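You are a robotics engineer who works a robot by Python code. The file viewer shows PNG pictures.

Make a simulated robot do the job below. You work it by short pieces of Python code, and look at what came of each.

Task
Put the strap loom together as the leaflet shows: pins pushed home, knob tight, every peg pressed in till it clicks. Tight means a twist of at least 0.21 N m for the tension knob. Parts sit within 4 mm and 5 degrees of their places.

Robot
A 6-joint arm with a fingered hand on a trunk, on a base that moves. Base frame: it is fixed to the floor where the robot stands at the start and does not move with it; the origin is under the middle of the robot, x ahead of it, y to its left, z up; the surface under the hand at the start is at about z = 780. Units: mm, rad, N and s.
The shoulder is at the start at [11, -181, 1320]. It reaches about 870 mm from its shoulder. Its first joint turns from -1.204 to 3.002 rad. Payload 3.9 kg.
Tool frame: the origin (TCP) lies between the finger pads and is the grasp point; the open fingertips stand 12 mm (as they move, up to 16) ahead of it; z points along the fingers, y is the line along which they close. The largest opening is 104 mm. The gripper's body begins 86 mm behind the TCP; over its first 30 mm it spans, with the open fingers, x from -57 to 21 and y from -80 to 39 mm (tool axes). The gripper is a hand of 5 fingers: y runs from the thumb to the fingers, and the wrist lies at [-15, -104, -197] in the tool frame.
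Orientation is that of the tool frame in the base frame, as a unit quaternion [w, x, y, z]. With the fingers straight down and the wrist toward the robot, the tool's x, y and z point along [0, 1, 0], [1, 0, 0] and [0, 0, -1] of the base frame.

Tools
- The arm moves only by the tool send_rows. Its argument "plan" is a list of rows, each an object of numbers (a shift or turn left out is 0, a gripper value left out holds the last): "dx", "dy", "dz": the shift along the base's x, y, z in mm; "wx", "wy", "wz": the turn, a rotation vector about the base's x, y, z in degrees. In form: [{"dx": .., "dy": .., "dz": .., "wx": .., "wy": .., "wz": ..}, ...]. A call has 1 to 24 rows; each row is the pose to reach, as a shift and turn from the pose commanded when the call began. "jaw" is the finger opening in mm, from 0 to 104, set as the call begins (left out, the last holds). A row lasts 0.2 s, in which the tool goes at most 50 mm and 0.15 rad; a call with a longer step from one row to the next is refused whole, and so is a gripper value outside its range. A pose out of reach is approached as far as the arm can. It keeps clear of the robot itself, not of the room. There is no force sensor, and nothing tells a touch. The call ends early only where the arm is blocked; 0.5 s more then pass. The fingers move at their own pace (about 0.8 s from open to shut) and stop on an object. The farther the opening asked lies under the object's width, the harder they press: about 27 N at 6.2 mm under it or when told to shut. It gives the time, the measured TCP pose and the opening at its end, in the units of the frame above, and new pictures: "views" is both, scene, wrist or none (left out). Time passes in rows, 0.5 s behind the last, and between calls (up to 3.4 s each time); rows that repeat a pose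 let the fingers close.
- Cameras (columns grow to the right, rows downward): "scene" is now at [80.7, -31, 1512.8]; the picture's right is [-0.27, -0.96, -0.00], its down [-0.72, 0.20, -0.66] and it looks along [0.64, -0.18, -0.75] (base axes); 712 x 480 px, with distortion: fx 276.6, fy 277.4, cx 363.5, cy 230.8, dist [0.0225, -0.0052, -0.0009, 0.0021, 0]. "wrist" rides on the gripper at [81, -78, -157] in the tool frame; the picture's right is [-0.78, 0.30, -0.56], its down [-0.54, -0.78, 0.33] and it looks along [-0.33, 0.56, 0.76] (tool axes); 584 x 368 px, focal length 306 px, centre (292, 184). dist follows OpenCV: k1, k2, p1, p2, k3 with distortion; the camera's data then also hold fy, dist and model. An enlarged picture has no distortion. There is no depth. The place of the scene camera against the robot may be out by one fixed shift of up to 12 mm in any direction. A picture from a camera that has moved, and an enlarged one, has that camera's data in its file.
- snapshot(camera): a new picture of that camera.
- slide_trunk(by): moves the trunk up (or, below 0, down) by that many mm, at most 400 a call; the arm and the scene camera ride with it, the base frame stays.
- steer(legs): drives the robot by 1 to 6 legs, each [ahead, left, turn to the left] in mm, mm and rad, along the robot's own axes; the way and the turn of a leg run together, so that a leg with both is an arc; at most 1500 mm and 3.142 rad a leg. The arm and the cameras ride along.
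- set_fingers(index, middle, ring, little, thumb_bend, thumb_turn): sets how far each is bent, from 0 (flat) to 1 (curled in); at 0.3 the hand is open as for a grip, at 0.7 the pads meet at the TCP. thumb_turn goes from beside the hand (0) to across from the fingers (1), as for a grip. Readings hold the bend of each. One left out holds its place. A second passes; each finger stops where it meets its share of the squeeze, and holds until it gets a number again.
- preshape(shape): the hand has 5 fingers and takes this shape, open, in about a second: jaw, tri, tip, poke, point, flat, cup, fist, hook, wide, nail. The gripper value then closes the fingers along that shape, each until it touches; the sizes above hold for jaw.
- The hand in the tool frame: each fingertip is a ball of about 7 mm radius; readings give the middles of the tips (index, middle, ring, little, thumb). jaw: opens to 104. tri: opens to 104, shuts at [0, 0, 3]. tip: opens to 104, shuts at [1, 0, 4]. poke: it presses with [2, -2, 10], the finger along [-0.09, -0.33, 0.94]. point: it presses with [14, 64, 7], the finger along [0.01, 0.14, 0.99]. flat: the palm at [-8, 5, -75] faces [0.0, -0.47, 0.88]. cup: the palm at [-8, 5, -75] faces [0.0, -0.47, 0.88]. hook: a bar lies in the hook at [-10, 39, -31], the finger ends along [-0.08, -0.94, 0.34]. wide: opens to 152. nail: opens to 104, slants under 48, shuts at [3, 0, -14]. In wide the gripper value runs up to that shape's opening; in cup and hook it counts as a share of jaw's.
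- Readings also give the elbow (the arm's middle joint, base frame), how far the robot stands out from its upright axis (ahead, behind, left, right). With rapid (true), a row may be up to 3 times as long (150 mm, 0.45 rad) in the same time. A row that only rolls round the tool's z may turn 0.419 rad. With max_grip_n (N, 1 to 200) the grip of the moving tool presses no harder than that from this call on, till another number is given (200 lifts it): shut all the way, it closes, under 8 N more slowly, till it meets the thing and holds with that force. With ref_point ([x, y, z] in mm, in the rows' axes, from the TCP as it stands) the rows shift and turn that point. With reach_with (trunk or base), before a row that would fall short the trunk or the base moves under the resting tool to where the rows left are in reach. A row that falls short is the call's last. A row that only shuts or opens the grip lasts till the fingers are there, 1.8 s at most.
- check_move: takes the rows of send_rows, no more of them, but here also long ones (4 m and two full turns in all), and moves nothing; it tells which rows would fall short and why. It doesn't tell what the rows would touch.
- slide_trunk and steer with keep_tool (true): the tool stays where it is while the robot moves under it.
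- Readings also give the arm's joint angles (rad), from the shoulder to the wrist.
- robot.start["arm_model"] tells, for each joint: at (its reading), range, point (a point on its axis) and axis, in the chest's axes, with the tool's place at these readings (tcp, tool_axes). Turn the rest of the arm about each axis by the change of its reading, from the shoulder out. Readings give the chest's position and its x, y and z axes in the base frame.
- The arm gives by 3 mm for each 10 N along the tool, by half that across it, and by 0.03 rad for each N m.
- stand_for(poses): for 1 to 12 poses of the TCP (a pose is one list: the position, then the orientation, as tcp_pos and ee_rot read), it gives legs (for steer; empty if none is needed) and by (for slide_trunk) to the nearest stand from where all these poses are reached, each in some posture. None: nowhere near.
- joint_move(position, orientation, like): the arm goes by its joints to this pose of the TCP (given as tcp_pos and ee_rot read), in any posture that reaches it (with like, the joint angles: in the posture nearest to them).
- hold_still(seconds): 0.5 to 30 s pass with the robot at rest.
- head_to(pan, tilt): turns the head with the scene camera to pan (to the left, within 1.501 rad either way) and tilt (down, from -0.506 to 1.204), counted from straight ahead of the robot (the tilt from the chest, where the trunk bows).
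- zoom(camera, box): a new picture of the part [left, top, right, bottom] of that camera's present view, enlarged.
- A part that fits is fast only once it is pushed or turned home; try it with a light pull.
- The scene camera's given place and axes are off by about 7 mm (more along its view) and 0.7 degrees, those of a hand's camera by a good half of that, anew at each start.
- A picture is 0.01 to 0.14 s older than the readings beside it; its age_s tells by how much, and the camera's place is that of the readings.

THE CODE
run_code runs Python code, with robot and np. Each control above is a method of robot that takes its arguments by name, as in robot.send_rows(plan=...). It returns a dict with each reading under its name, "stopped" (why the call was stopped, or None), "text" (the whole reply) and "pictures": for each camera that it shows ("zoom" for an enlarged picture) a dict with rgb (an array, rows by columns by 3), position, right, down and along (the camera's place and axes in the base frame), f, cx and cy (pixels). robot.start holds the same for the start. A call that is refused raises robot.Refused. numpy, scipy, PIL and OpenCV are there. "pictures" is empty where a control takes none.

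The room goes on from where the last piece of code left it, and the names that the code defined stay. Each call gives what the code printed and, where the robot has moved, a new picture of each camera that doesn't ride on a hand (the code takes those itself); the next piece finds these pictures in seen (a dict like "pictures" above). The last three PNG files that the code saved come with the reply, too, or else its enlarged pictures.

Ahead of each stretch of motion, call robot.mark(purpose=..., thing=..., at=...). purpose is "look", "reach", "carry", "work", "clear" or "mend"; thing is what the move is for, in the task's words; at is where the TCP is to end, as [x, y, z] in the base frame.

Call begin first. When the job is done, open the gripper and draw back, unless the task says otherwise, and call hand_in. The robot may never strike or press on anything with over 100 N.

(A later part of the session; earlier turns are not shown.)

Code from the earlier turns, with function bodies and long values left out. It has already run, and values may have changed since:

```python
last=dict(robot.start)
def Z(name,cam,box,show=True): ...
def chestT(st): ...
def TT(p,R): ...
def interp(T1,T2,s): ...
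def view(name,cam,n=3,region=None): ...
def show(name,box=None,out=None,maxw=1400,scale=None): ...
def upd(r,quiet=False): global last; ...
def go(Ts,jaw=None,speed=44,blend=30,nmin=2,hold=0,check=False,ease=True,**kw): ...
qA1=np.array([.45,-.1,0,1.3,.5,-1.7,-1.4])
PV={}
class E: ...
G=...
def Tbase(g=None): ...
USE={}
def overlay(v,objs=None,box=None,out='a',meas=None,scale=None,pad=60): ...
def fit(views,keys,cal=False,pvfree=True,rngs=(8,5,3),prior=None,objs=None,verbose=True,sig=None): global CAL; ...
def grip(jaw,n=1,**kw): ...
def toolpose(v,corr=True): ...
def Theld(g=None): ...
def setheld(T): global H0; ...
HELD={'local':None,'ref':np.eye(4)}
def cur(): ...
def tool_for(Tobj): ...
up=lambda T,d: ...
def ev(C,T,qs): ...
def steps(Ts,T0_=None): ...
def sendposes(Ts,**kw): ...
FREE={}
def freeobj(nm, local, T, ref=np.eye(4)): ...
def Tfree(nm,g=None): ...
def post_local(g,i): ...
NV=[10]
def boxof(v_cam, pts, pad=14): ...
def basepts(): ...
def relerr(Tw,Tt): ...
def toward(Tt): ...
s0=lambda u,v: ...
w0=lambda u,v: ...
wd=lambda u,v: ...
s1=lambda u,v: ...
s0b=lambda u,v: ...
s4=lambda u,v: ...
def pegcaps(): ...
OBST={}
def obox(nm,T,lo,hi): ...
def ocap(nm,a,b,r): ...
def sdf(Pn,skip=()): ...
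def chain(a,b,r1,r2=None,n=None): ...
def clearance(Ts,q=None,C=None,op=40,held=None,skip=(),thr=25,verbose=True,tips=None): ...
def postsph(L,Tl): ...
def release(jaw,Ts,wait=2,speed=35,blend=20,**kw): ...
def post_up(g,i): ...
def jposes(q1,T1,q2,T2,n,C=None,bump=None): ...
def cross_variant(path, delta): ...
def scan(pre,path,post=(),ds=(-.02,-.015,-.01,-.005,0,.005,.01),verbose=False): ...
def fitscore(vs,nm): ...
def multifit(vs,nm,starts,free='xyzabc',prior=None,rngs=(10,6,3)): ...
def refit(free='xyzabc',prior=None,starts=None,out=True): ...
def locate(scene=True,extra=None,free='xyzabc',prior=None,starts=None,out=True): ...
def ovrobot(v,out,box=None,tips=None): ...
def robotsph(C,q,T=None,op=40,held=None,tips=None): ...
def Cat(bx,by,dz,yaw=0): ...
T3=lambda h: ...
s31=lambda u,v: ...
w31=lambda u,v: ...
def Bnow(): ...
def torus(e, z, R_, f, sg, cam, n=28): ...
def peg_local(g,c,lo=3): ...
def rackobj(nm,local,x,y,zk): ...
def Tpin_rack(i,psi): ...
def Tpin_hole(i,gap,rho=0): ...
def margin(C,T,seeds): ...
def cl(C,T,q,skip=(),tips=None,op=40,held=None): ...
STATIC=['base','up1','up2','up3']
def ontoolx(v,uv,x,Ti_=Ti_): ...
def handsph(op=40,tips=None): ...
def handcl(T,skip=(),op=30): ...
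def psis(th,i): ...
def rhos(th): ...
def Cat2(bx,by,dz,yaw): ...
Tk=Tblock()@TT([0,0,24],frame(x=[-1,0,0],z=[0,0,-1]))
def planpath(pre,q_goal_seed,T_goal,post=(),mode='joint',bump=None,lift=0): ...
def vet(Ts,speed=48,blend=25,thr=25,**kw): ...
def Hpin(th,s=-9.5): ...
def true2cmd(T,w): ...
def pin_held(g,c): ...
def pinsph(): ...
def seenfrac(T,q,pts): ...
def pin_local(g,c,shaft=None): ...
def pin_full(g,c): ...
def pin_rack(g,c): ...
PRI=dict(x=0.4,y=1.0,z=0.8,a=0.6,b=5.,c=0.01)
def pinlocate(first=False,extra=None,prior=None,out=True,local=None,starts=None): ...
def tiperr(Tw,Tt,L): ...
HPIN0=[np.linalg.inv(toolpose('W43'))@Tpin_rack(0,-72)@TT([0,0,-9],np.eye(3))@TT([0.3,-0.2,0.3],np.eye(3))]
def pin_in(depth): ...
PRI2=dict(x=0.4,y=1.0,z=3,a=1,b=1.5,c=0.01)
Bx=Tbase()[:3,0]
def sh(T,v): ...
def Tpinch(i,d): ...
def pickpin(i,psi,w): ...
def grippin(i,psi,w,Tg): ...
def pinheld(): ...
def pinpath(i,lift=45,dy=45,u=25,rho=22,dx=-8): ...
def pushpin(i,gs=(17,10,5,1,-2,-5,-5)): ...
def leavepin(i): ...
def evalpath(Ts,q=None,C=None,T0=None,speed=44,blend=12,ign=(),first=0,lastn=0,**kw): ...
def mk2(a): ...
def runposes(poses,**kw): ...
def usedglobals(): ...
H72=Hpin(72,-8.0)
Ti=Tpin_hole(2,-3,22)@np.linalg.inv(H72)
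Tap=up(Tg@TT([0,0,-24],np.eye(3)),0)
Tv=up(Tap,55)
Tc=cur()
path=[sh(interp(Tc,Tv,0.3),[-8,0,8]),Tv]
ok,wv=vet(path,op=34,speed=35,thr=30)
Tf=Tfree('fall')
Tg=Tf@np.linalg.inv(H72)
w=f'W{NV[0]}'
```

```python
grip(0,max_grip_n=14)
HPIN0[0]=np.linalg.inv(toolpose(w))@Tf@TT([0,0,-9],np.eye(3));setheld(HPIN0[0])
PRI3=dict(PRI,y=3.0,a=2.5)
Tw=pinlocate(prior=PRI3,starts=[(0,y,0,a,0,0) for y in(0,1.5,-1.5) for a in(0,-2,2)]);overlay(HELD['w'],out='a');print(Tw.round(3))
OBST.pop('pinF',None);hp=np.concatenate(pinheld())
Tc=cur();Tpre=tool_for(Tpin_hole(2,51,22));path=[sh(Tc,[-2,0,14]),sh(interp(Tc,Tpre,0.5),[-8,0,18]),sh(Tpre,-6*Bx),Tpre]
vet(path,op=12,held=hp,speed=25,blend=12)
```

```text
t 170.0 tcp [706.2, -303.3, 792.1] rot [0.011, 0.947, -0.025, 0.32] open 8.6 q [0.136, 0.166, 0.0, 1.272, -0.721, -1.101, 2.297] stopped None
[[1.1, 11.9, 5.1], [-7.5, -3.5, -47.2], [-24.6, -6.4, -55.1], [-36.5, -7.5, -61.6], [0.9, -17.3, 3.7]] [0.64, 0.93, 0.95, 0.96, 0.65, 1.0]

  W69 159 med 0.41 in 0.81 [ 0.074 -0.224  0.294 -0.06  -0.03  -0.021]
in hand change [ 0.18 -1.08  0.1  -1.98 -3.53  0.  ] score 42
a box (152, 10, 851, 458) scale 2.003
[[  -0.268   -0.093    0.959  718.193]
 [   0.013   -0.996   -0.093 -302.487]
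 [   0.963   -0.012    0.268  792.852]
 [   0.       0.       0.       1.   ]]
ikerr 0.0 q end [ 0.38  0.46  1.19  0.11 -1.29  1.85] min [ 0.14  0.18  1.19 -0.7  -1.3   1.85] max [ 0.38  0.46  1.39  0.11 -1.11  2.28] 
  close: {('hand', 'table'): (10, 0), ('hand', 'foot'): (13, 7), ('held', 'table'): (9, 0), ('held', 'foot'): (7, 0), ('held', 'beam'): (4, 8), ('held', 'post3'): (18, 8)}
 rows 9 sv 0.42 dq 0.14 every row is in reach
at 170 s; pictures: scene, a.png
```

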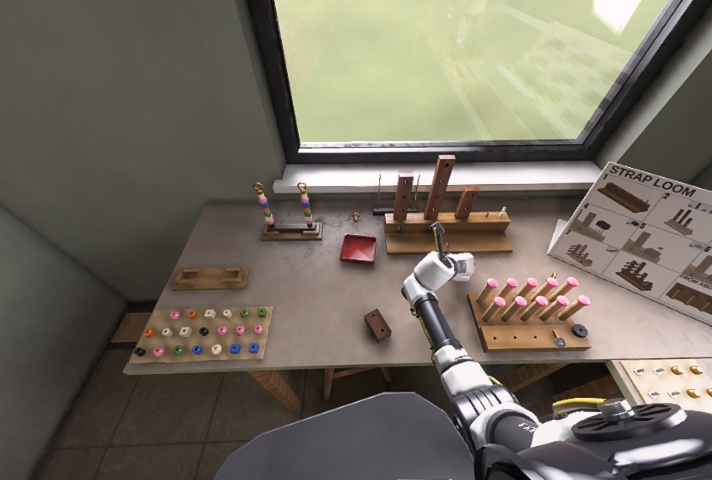

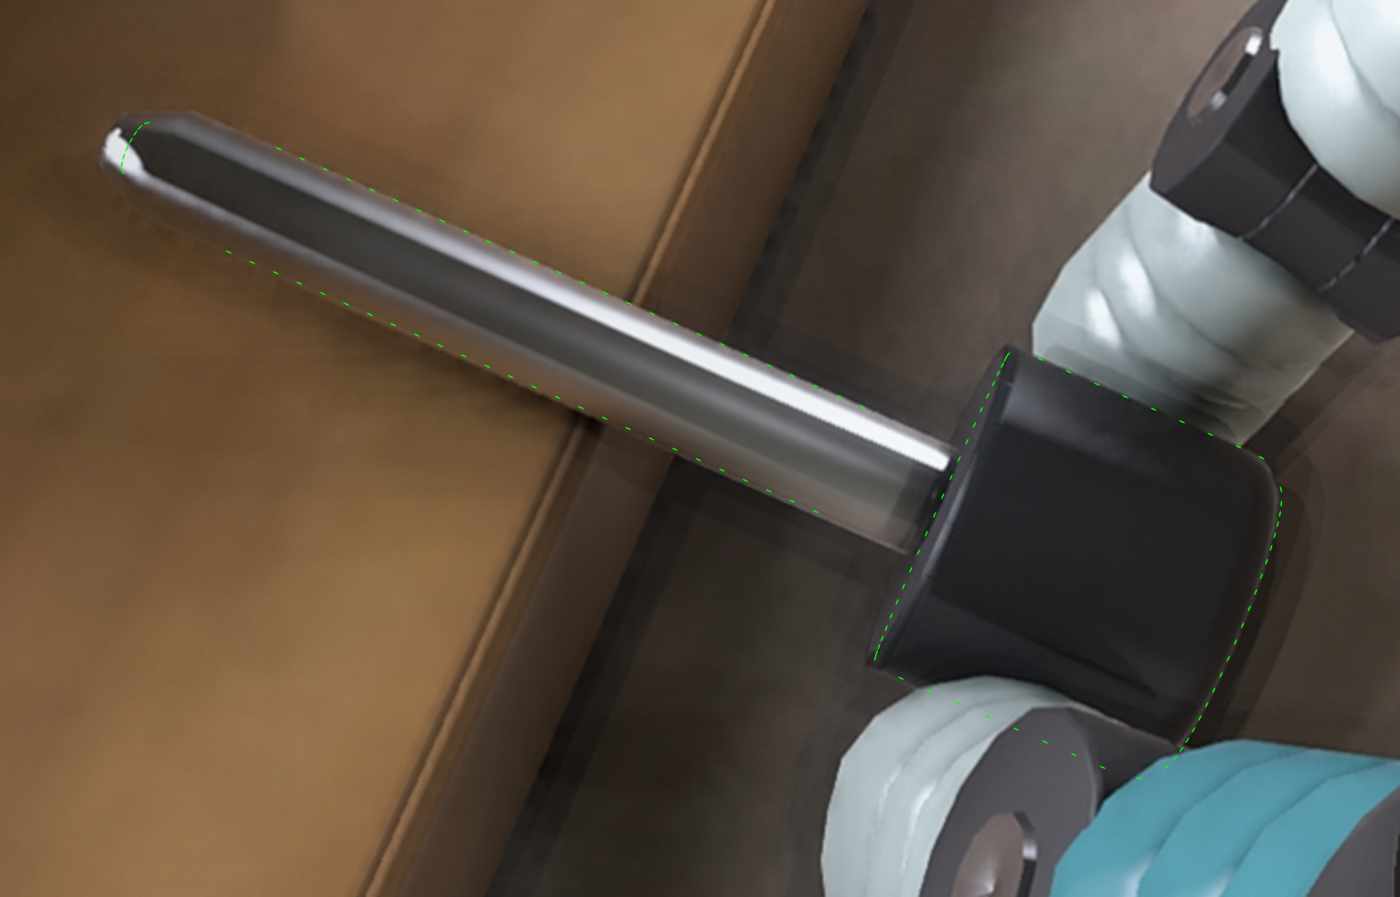

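```python
old={k:G[k] for k in('qL','qr','qh','qs','qt')}
fit(['WP','W67z','W68'],FREE['fall'][2][:5]+['qL','qr','qh','qs'],rngs=(5,4,3),pvfree=False,objs=['fall']);Tf2=Tfree('fall');print(Tf2.round(3),(Tf2@[0,0,-8,1]).round(2))
overlay('W67z',out='a');overlay('WP',out='b');new={k:G[k] for k in old}
for k in('fW46','fW57','fW65'):
    v=k[1:]+'z';ks_=FREE[k][2];o_=[G[x] for x in ks_]
    fit([v],ks_[:5],pvfree=False,rngs=(5,4,3),objs=[k],prior={k+'_'+c:(0,s_) for c,s_ in PRI3.items()},verbose=False);print(k,np.round(o_,2),np.round([G[x] for x in ks_],2));G.update(zip(ks_,o_))
```

```text
fall_x=-0.03(0.07) fall_y=-0.26(0.03) fall_z=-0.17(0.05) fall_a=-0.05(0.06) fall_b=-1.31(0.13) qL=45.89(0.07) qr=8.87(0.03) qh=16.09(0.06) qs=3.00(0.01)
  WP 101 med 0.17 in 0.85 [ 0.378  0.53   0.068 -0.01  -0.118 -0.023]
  W67z 113 med 0.28 in 0.87 [ 0.004 -0.265 -0.065  0.055 -0.034 -0.048]
  W68 117 med 0.40 in 0.74 [ 0.011 -0.351  0.358 -0.085 -0.001  0.04 ]
[[  -0.323   -0.061    0.944  718.272]
 [   0.02    -0.998   -0.058 -303.344]
 [   0.946   -0.       0.323  793.368]
 [   0.       0.       0.       1.   ]] [ 710.72 -302.88  790.78    1.  ]
a box (31, 55, 681, 467) scale 2.154
b box (10, 128, 679, 409) scale 2.093
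fW46 [ 0.27  0.12  0.12  0.25 -0.17  0.  ] [ 0.23  0.22  0.11  0.18 -0.33  0.  ]
fW57 [ 0.09 -0.99  0.42 -0.46  0.33  0.  ] [ 0.14 -1.01  0.39 -0.64  0.11  0.  ]
fW65 [ 0.27 -3.02 -0.38 -0.54 -0.62  0.  ] [ 0.09 -3.02 -0.37 -0.69 -0.57  0.  ]
at 170 s; pictures: a.png, b.png
```

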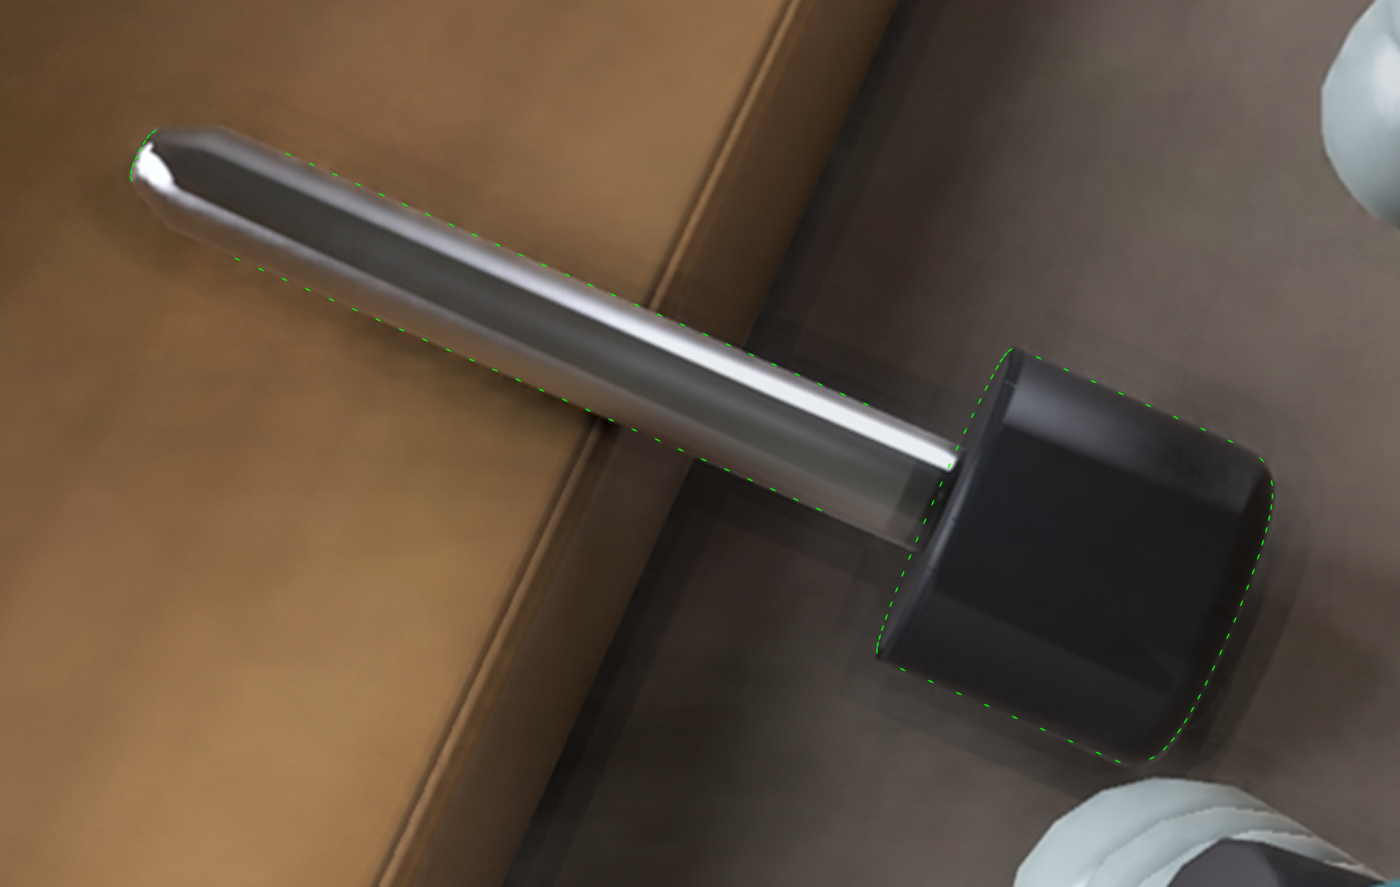

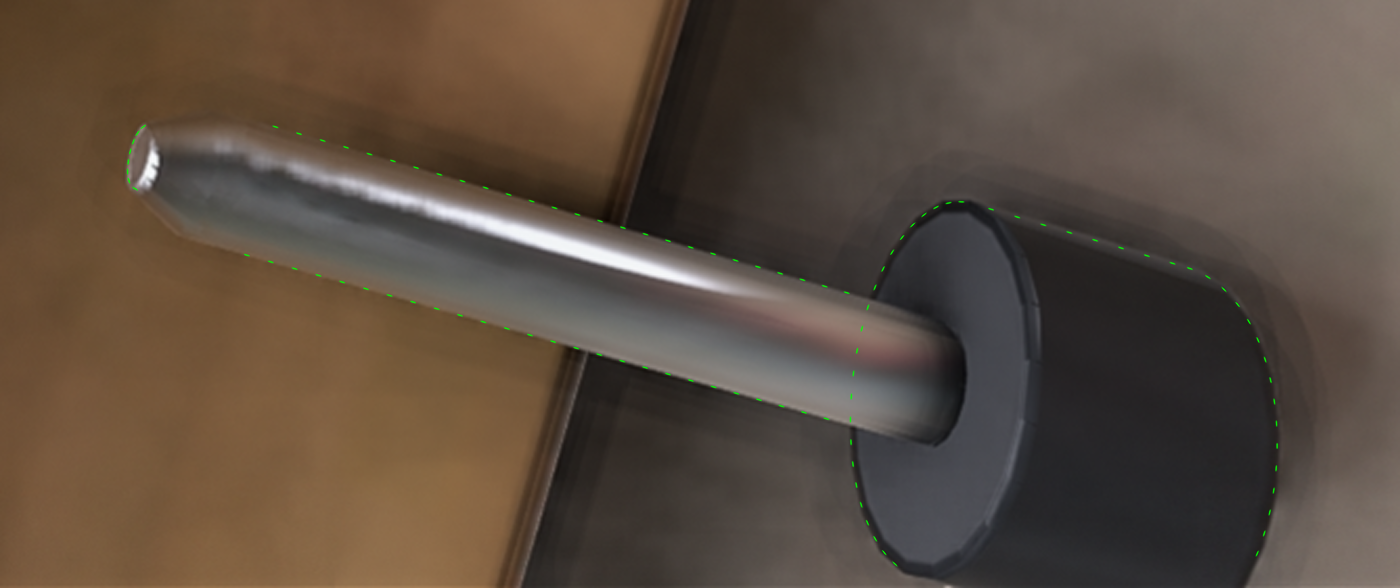

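```python
nm='fW69';ks_=FREE[nm][2]
for b0 in(-2,0,2,4,6):
    r_=multifit(['W69z'],nm,[(0.2,-1.1,0.1,-2,b0,0)],'xyzab',PRI3,rngs=(6,4,3));print(b0,round(r_[0],1),np.round(r_[1],2))
multifit(['W69z'],nm,[(0.2,-1.1,0.1,-2,b0,0) for b0 in(0,2,4,6)],'xyzab',PRI3,rngs=(6,4,3));overlay('W69z',out='a');print(Tfree(nm).round(3))
```

```text
-2 55.0 [ 0.18 -1.2   0.11 -2.08 -3.6   0.  ]
0 20.3 [-0.02 -1.16  0.36 -3.07 -0.73  0.  ]
2 20.8 [-0.05 -0.97  0.47 -3.01  0.36  0.  ]
4 16.8 [ 0.08 -0.1   0.18 -1.04  2.3   0.  ]
6 35.0 [ 0.08  0.47  0.45 -1.31 -0.24  0.  ]
a box (152, 0, 853, 443) scale 1.997
[[  -0.322   -0.082    0.943  718.319]
 [   0.018   -0.997   -0.08  -303.94 ]
 [   0.946   -0.009    0.323  793.367]
 [   0.       0.       0.       1.   ]]
at 170 s; pictures: a.png
```

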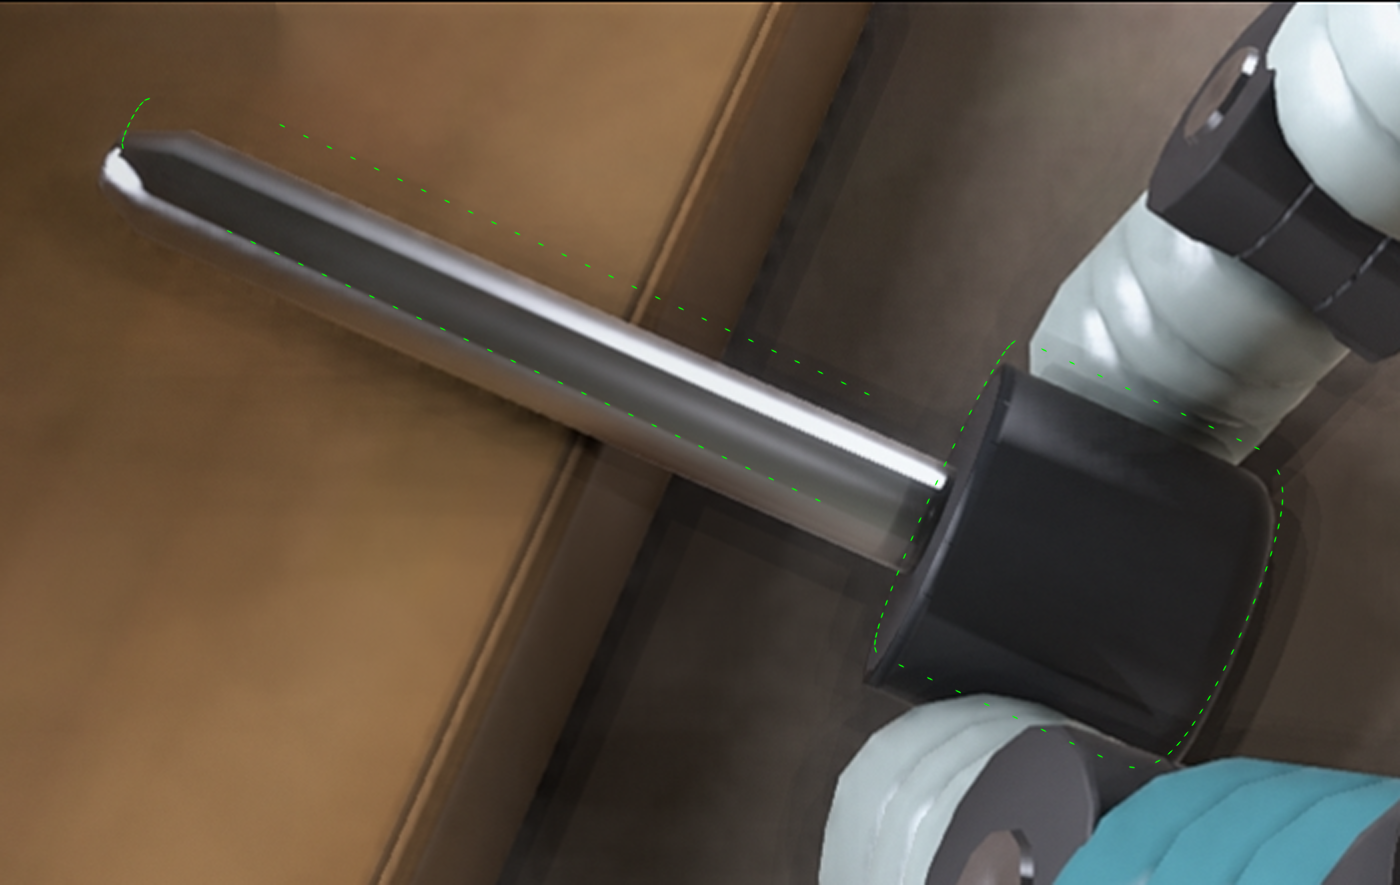

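```python
def pinstarts(y0,a0,bs=(-6,-4,-2,0,2,4,6)): return [(0,y0,0,a0+0.47*b_,b_,0) for b_ in bs]
for st in pinstarts(-1.1,-0.3):
    r_=multifit(['W69z'],nm,[st],'xyzab',PRI3,rngs=(6,4,3));print(st[4],round(r_[0],1),np.round(r_[1],2))
multifit(['W69z'],nm,pinstarts(-1.1,-0.3),'xyzab',PRI3,rngs=(6,4,3));overlay('W69z',out='a');print(Tfree(nm).round(3))
```

```text
-6 49.4 [-0.04 -1.1   0.04 -2.18 -3.84  0.  ]
-4 55.7 [ 0.01 -1.1   0.1  -1.93 -3.35  0.  ]
-2 53.2 [ 0.16 -1.17  0.1  -2.09 -3.67  0.  ]
0 54.8 [ 0.15 -1.2   0.1  -2.1  -3.58  0.  ]
2 66.9 [ 0.19 -1.16  0.42 -0.48 -0.11  0.  ]
4 67.9 [ 0.19 -1.15  0.42 -0.46 -0.08  0.  ]
6 67.5 [ 0.12 -1.12  0.43 -0.34  0.2   0.  ]
a box (142, 7, 849, 457) scale 1.980
[[  -0.325   -0.068    0.943  718.358]
 [   0.018   -0.998   -0.065 -302.182]
 [   0.946   -0.004    0.326  793.491]
 [   0.       0.       0.       1.   ]]
at 170 s; pictures: a.png
```

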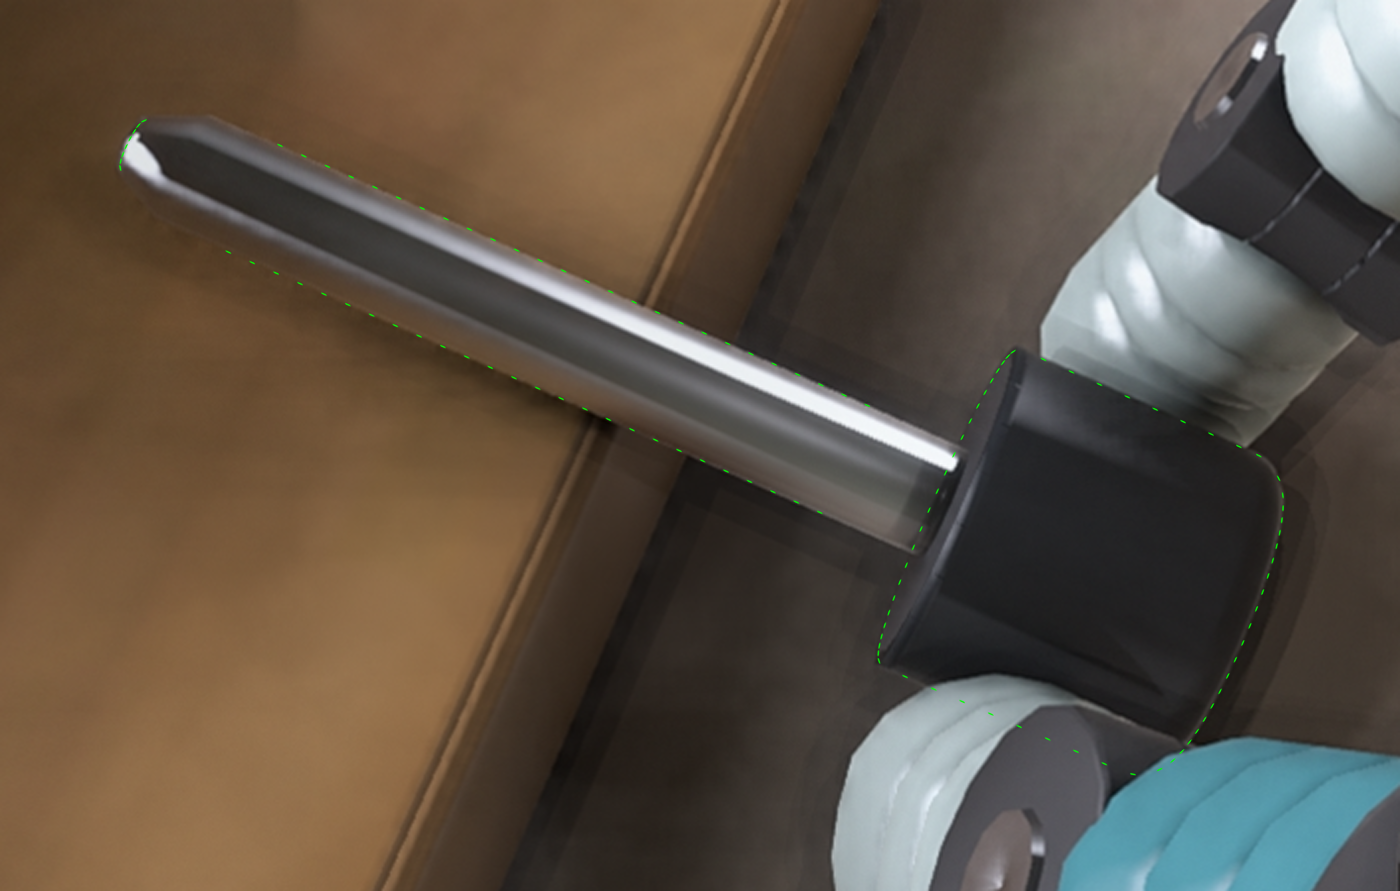

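```python
Tw=Tfree(nm);setheld(np.linalg.inv(toolpose('W69'))@Tw@np.linalg.inv(HELD['ref']));HPIN0[0]=Theld().copy()
hp=np.concatenate(pinheld())
Tc=cur();Tpre=tool_for(Tpin_hole(2,51,22));path=[sh(Tc,[-2,0,14]),sh(interp(Tc,Tpre,0.5),[-8,0,18]),sh(Tpre,-6*Bx),Tpre]
ok,_=vet(path,op=12,held=hp,speed=25,blend=12)
robot.mark(purpose='mend',thing='third pin',at=[float(v) for v in Tpre[:3,3]])
if ok:
    go(path,speed=25,blend=12)
    Tw=pinlocate(prior=PRI3,starts=[s_ for y0 in(0,-1.5,1.5) for s_ in pinstarts(y0,0,(-4,-2,0,2,4))]);tiperr(Tw,Tpin_hole(2,51,22),45.9);overlay(HELD['w'],box=(0,0,860,560),out='a');print(last['fingertips'])
```

```text
ikerr 0.0 q end [ 0.43  0.45  1.13  0.11 -1.35  1.81] min [ 0.14  0.18  1.13 -0.7  -1.36  1.81] max [ 0.43  0.45  1.38  0.11 -1.11  2.28] 
  close: {('hand', 'table'): (10, 0), ('hand', 'foot'): (13, 9), ('held', 'table'): (9, 0), ('held', 'foot'): (8, 0), ('held', 'beam'): (4, 9), ('held', 'post3'): (18, 9)}
 rows 10 sv 0.42 dq 0.12 every row is in reach
t 172.7 tcp [749.0, -360.7, 823.3] rot [-0.181, 0.969, -0.051, 0.159] open 9.9 q [0.426, 0.443, 0.0, 1.154, 0.093, -1.372, 1.819] stopped None
  off target [-0.07  0.67 -0.54] [-0.18  0.47  0.12]

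  W70 180 med 0.50 in 0.70 [ 0.488 -0.801 -0.006 -0.041 -0.106 -0.058]
in hand change [ 0.64  0.25  0.3  -0.24 -0.64  0.  ] score 78
tip error [ 0.9  -0.54 -1.13] axis deg (left, up) [ 0.1  -1.08]
a box (0, 0, 860, 560) scale 1.628
[[0.8, 11.1, 4.1], [-8.4, -2.5, -58.6], [-25.9, -5.1, -65.2], [-37.0, -4.7, -70.4], [1.7, -16.4, 3.4]]
at 173 s; pictures: scene, a.png
```

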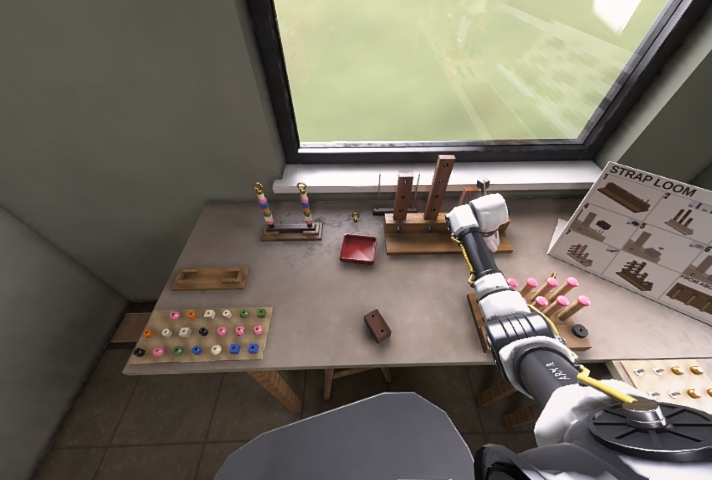

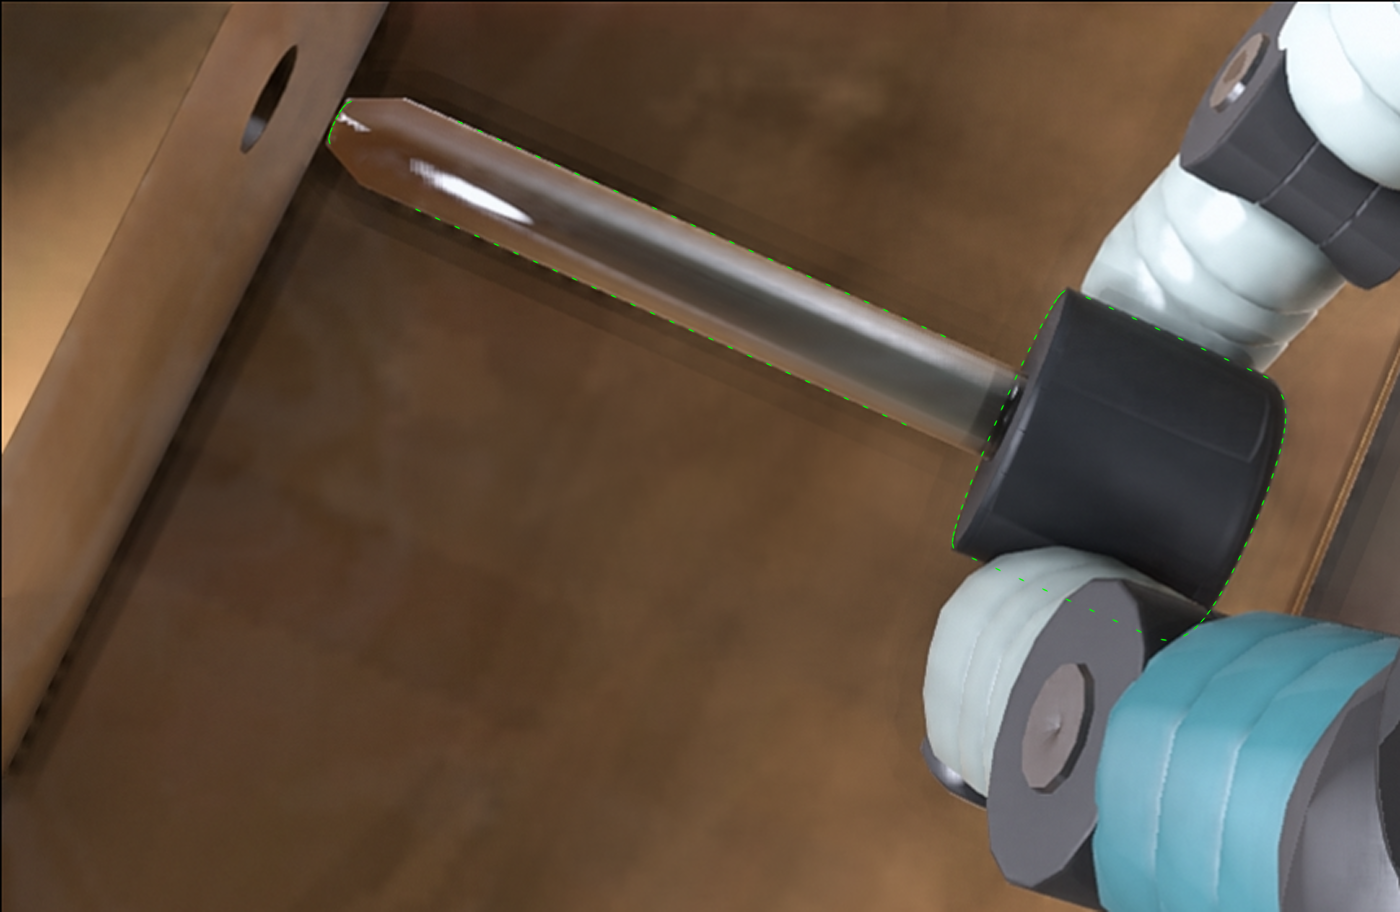

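```python
HPIN0[0]=Theld().copy()
robot.mark(purpose='work',thing='third pin',at=[float(v) for v in toward(Tpin_hole(2,0,22))[:3,3]])
sendposes([toward(Tpin_hole(2,g,22)) for g in (49,47,45,42.5,40)])
Tw=pinlocate(local=pin_in(6),prior=PRI2,starts=[(0,0,z0,0,0,0) for z0 in(0,-2,-4)]);relerr(Tw,Tpin_hole(2,40,22));overlay(HELD['w'],box=(0,0,860,560),out='a');print(last['fingertips'])
```

```text
t 174.5 tcp [758.7, -359.2, 824.4] rot [-0.186, 0.966, -0.049, 0.171] open 9.9 q [0.447, 0.44, 0.0, 1.122, 0.093, -1.335, 1.82] stopped None
  off target [-0.37 -1.21  0.37] [ 0.29 -0.29 -0.01]

  W71 169 med 0.61 in 0.68 [ 0.77   0.702  0.526  0.009 -0.158  0.034]
in hand change [-0.03  0.01  0.04 -0.33 -0.85  0.  ] score 48
error in base axes [0.05 0.38 0.78] deg [0.33 0.61 0.05]
a box (0, 0, 860, 560) scale 1.628
[[0.8, 11.1, 4.1], [-8.4, -2.5, -58.6], [-25.9, -5.1, -65.2], [-37.0, -4.7, -70.4], [1.7, -16.4, 3.4]]
at 175 s; pictures: scene, a.png
```

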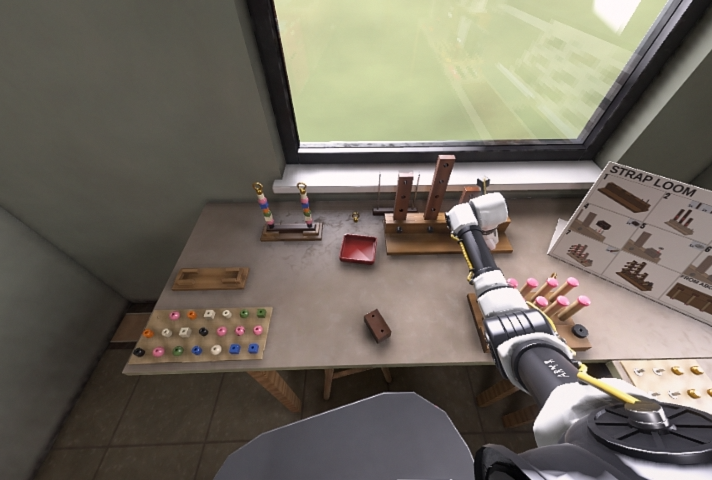

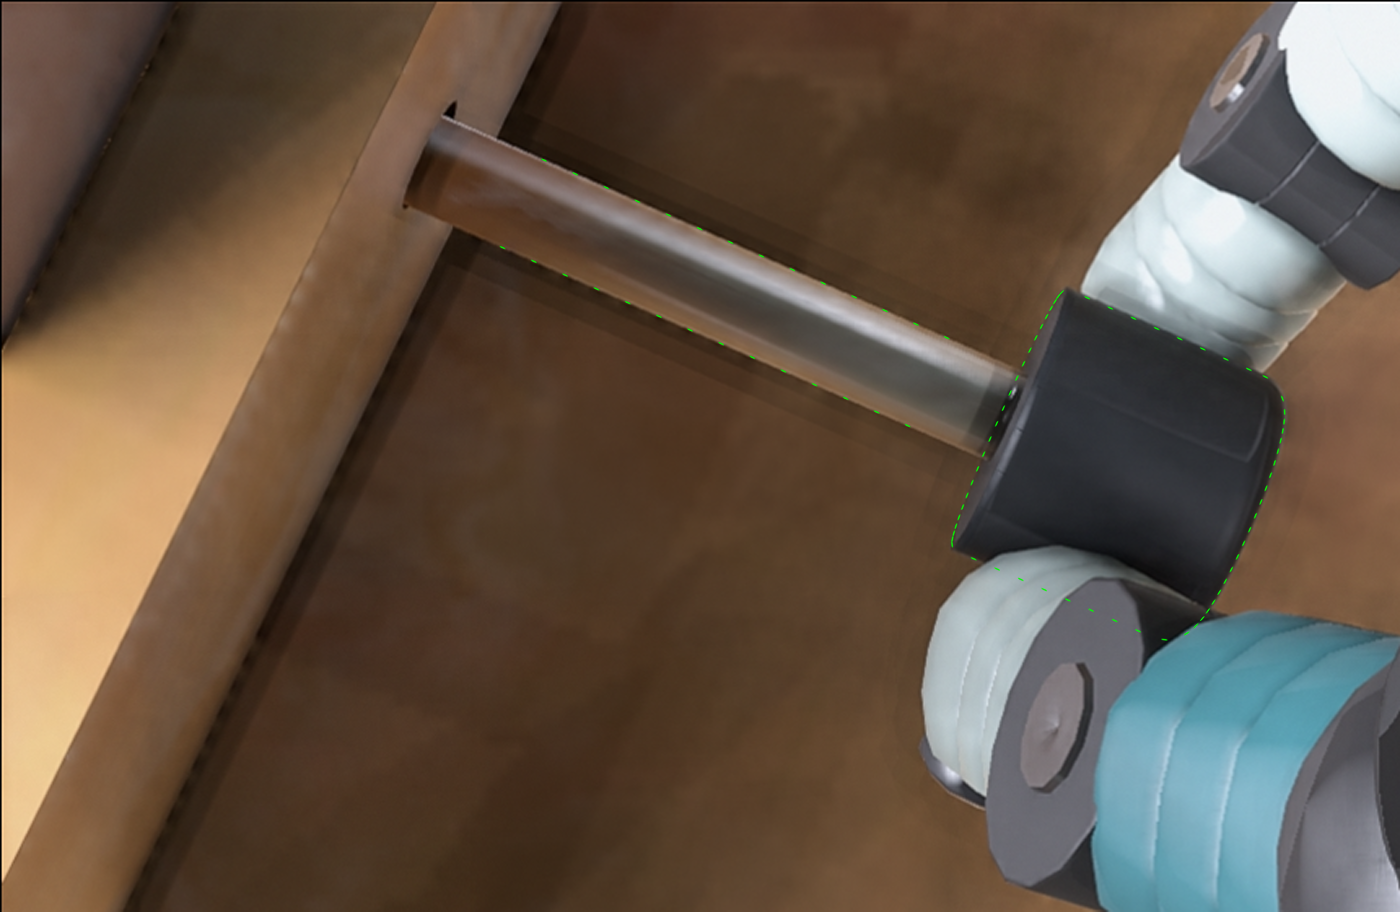

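```python
Tc=cur();By=Tbase()[:3,1]
sendposes([sh(Tc,d_*Bx-0.35*By+[0,0,-0.4]) for d_ in(3,6.5,9.5,12)])
Tw=pinlocate(local=pin_in(18),prior=PRI2,starts=[(0,0,z0,0,0,0) for z0 in(0,-2,-4)]);relerr(Tw,Tpin_hole(2,28,22));overlay(HELD['w'],box=(0,0,860,560),out='a');print(last['fingertips'])
```

```text
t 175.6 tcp [770.2, -361.1, 823.5] rot [-0.186, 0.966, -0.049, 0.17] open 9.9 q [0.501, 0.428, 0.0, 1.042, 0.077, -1.304, 1.803] stopped None
  off target [-0.81  1.5  -0.87] [0.   0.07 0.04]

  W72 135 med 0.66 in 0.61 [ 0.862 -0.594  0.023 -0.074 -0.189  0.036]
in hand change [-0.01 -0.02  0.04 -0.49 -0.6   0.  ] score 47
error in base axes [-0.61  0.03 -0.95] deg [ 0.28  0.49 -0.14]
a box (0, 0, 860, 560) scale 1.628
[[0.8, 11.1, 4.1], [-8.4, -2.5, -58.6], [-25.9, -5.1, -65.2], [-37.0, -4.7, -70.4], [1.7, -16.4, 3.4]]
at 176 s; pictures: scene, a.png
```

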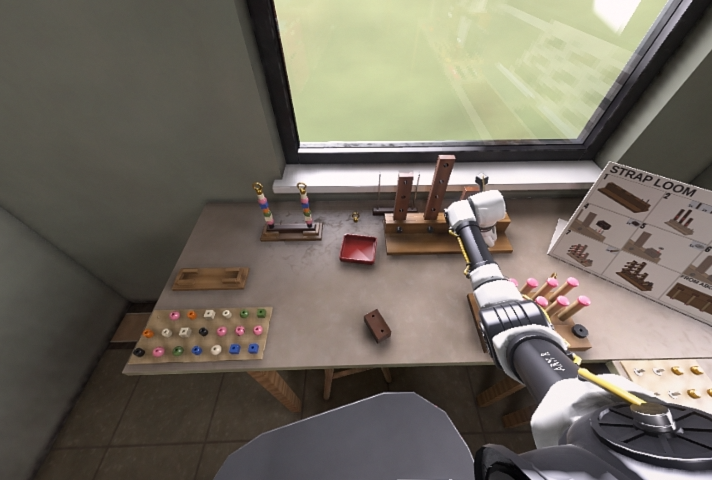

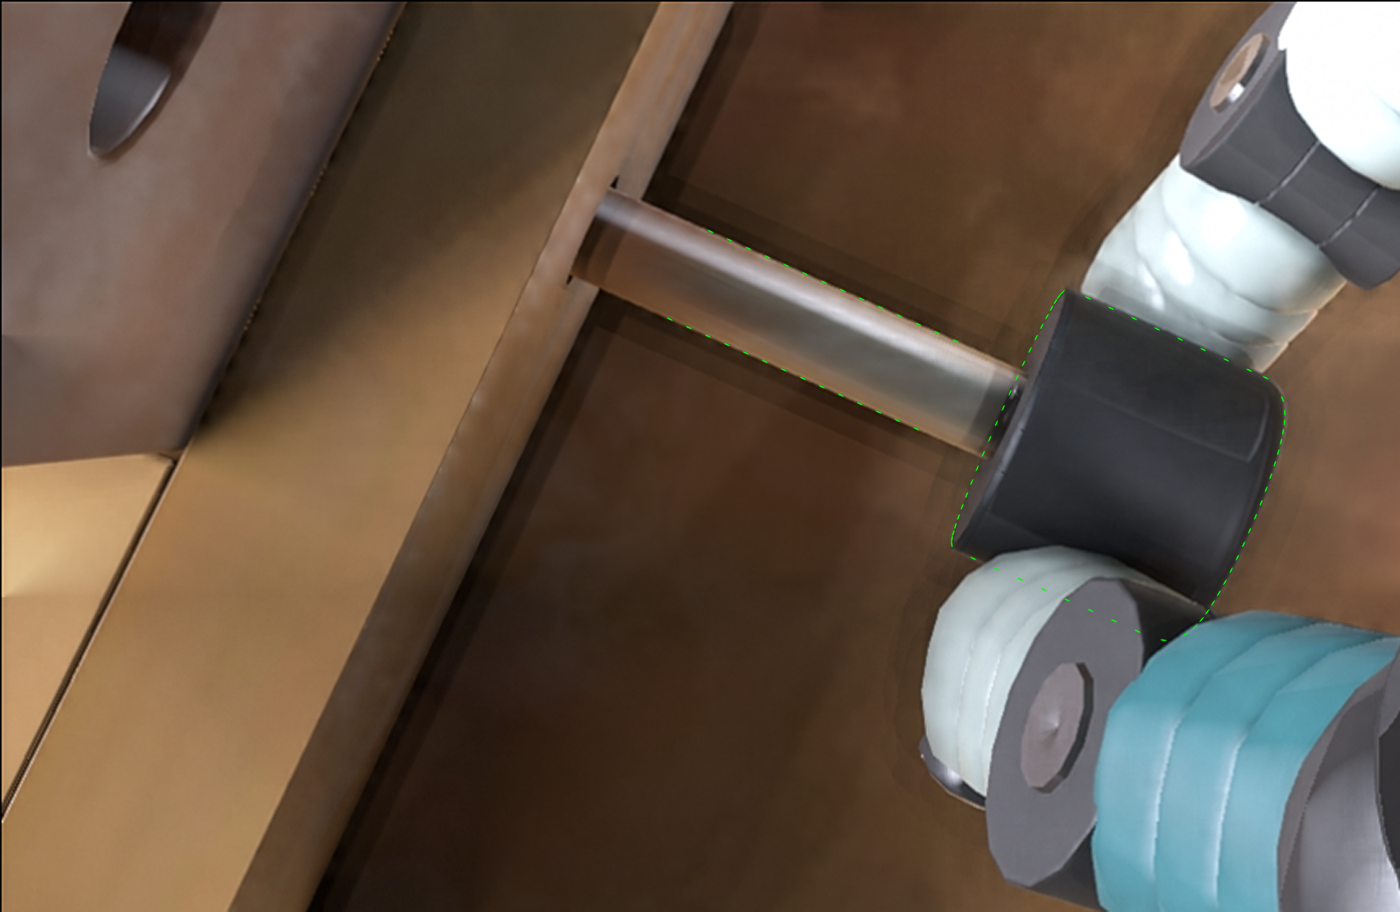

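```python
Tc=cur();sendposes([sh(Tc,d_*Bx+[0,0,0.3]) for d_ in(6,13,19,24,28,31,32)])
Tw=pinlocate(local=pin_in(45),prior=PRI2,starts=[(0,0,z0,0,0,0) for z0 in(0,-2,-4)]);relerr(Tw,Tpin_hole(2,0,22));overlay(HELD['w'],box=(0,0,860,560),out='a');print(last['fingertips'])
```

```text
t 177.5 tcp [800.5, -361.4, 823.3] rot [-0.185, 0.967, -0.049, 0.168] open 9.4 q [0.668, 0.398, 0.0, 0.78, 0.024, -1.203, 1.759] stopped None
  off target [-0.94  0.5  -0.86] [-0.04  0.08 -0.01]

  W73 74 med 0.54 in 0.69 [ 0.334 -0.459  0.6   -0.095  0.003 -0.042]
in hand change [ 0.    0.   -1.28  0.02 -0.01  0.  ] score 8
error in base axes [ 0.2   0.54 -0.81] deg [ 0.22 -0.06  0.06]
a box (0, 0, 860, 560) scale 1.628
[[0.8, 11.1, 4.1], [-8.4, -2.5, -58.6], [-25.9, -5.1, -65.2], [-37.0, -4.7, -70.4], [0.8, -16.3, 2.8]]
at 178 s; pictures: scene, a.png
```

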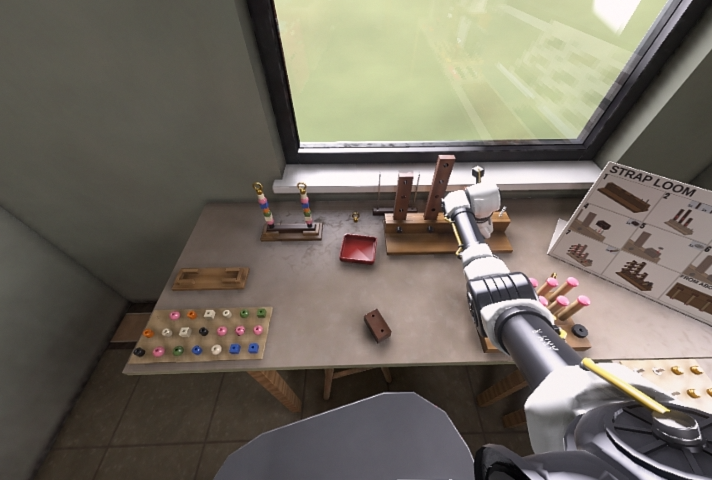

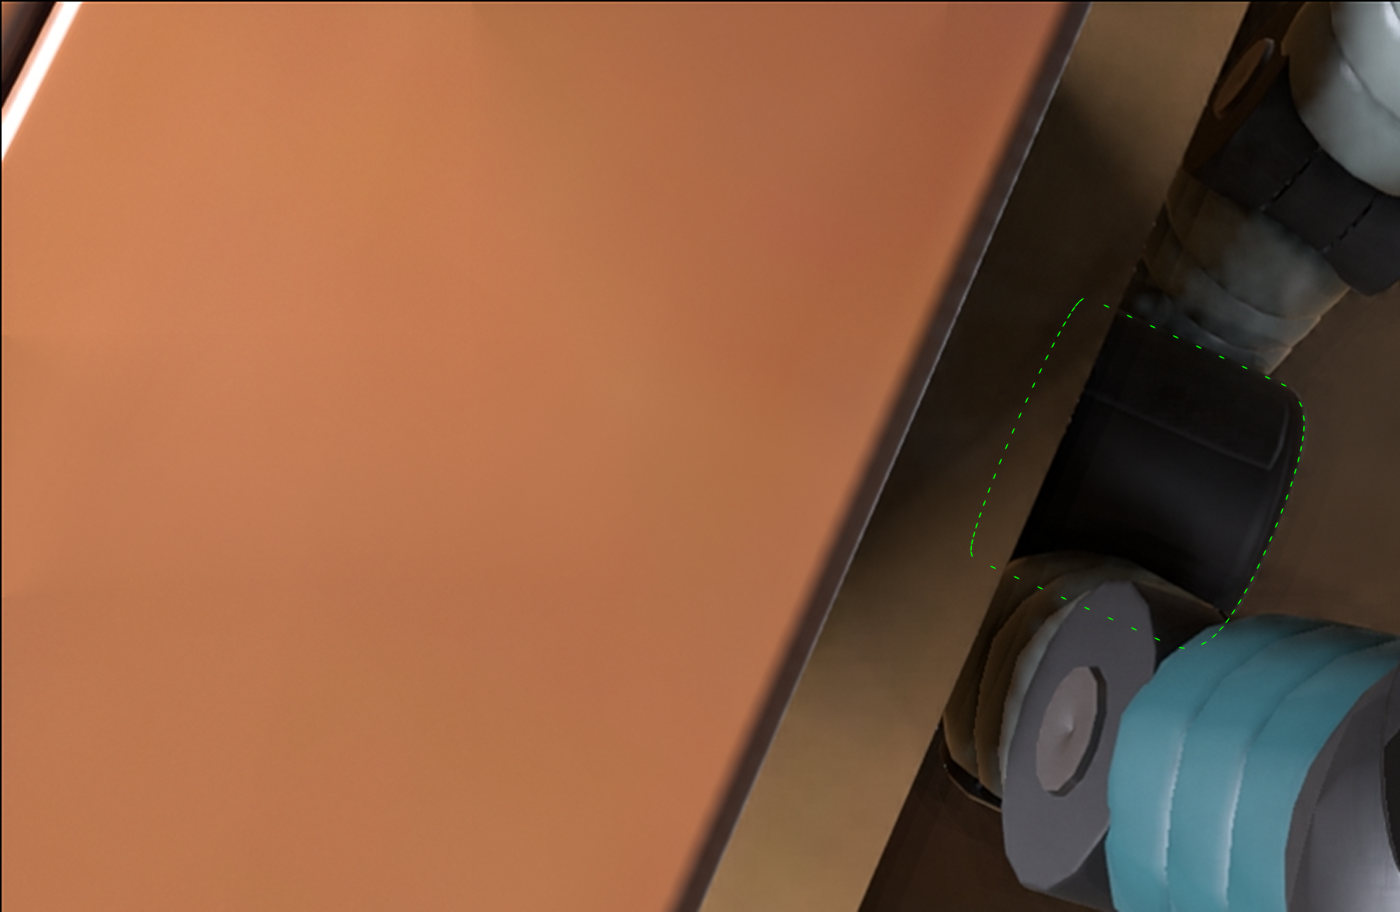

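```python
leavepin(2)
print({k:v for k,v in last.items() if k not in('text','pictures')})
view('SA','scene',3);show('SA',out='a')
print(OBST['table'],OBST['sidetable'])
```

```text
t 180.2 tcp [772.0, -358.7, 826.4] rot [-0.185, 0.967, -0.048, 0.169] open 34.8 q [0.503, 0.428, 0.0, 1.051, 0.077, -1.314, 1.803] stopped None
  off target [ 0.37 -0.98  0.74] [-0.05 -0.16 -0.03]
{'stopped': None, 'time': 180.2, 'tcp_pos': [772.0, -358.7, 826.4], 'ee_rot': [-0.185, 0.967, -0.048, 0.169], 'opening': 34.8, 'shape': 'tip', 'bend': [0.56, 0.93, 0.95, 0.96, 0.56, 1.0], 'fingertips': [[0.3, 24.1, 4.1], [-9.5, -3.6, -47.9], [-24.9, -7.4, -55.1], [-37.4, -8.4, -61.7], [0.5, -25.3, 3.4]], 'joint angles': [0.503, 0.428, 0.0, 1.051, 0.077, -1.314, 1.803], 'elbow': [388.4, -251.6, 1041.9], 'trunk travel left (down, up)': [-396.0, 61.0], 'robot x, y, heading': [144.0, 26.3, 0.201], 'stands out': [554.0, 314.0, 287.0, 563.0], 'chest position': [123.1, 16.0, 1292.8], 'chest axes': [[0.9804, 0.1966, -0.0122], [-0.1965, 0.9805, 0.0033], [0.0126, -0.0009, 0.9999]], 'head pan, tilt': [-0.274, 0.838], 'arm_model': {'at': [-0.38101, 1.35856, 0.0, 2.01743, 0.81908, -0.75817, 0.66131], 'range': [[-1.15192, 2.96706], [-0.40143, 2.56563], [0.0, 0.0], [0.03491, 2.51327], [-2.86234, 2.86234], [-2.00713, 2.00713], [-3.00197, 3.00197]], 'point': [[40.0, -106.3, 1.5], [40.0, -176.0, 1.8], [32.2, -273.1, -17.2], [41.8, -499.8, -72.7], [136.1, -485.3, -107.2], [345.9, -447.1, -136.0], [379.2, -447.3, -179.8]], 'axis': [[0.0, -1.0, 0.004], [-0.9283, 0.0015, 0.3718], [0.0, 0.0, 0.0], [0.3635, -0.207, 0.9083], [0.8711, 0.4212, -0.2526], [0.4895, -0.7865, 0.3767], [0.605, -0.0048, -0.7962]], 'slides': [False, False, False, False, False, False, False], 'tcp': [451.1, -433.3, -332.9], 'tool_axes': [[-0.0006, 1.0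, -0.0065], [1.0, 0.0007, 0.004], [0.004, -0.0065, -1.0]]}, "joints allow a turn about the tool's z of": [0.524, -1.396]}
('b', array([[   0.999,   -0.052,    0.   , -439.637],
       [   0.052,    0.999,    0.   ,   77.097],
       [   0.   ,    0.   ,    1.   ,    0.   ],
       [   0.   ,    0.   ,    0.   ,    1.   ]]), array([ 350.  , -270.  ,  762.85]), array([350.  , 930.  ,  17.85])) ('b', array([[1., 0., 0., 0.],
       [0., 1., 0., 0.],
       [0., 0., 1., 0.],
       [0., 0., 0., 1.]]), array([ -90., -945.,  763.]), array([510., 355.,  18.]))
at 180 s; pictures: scene, b.png, a.png
```

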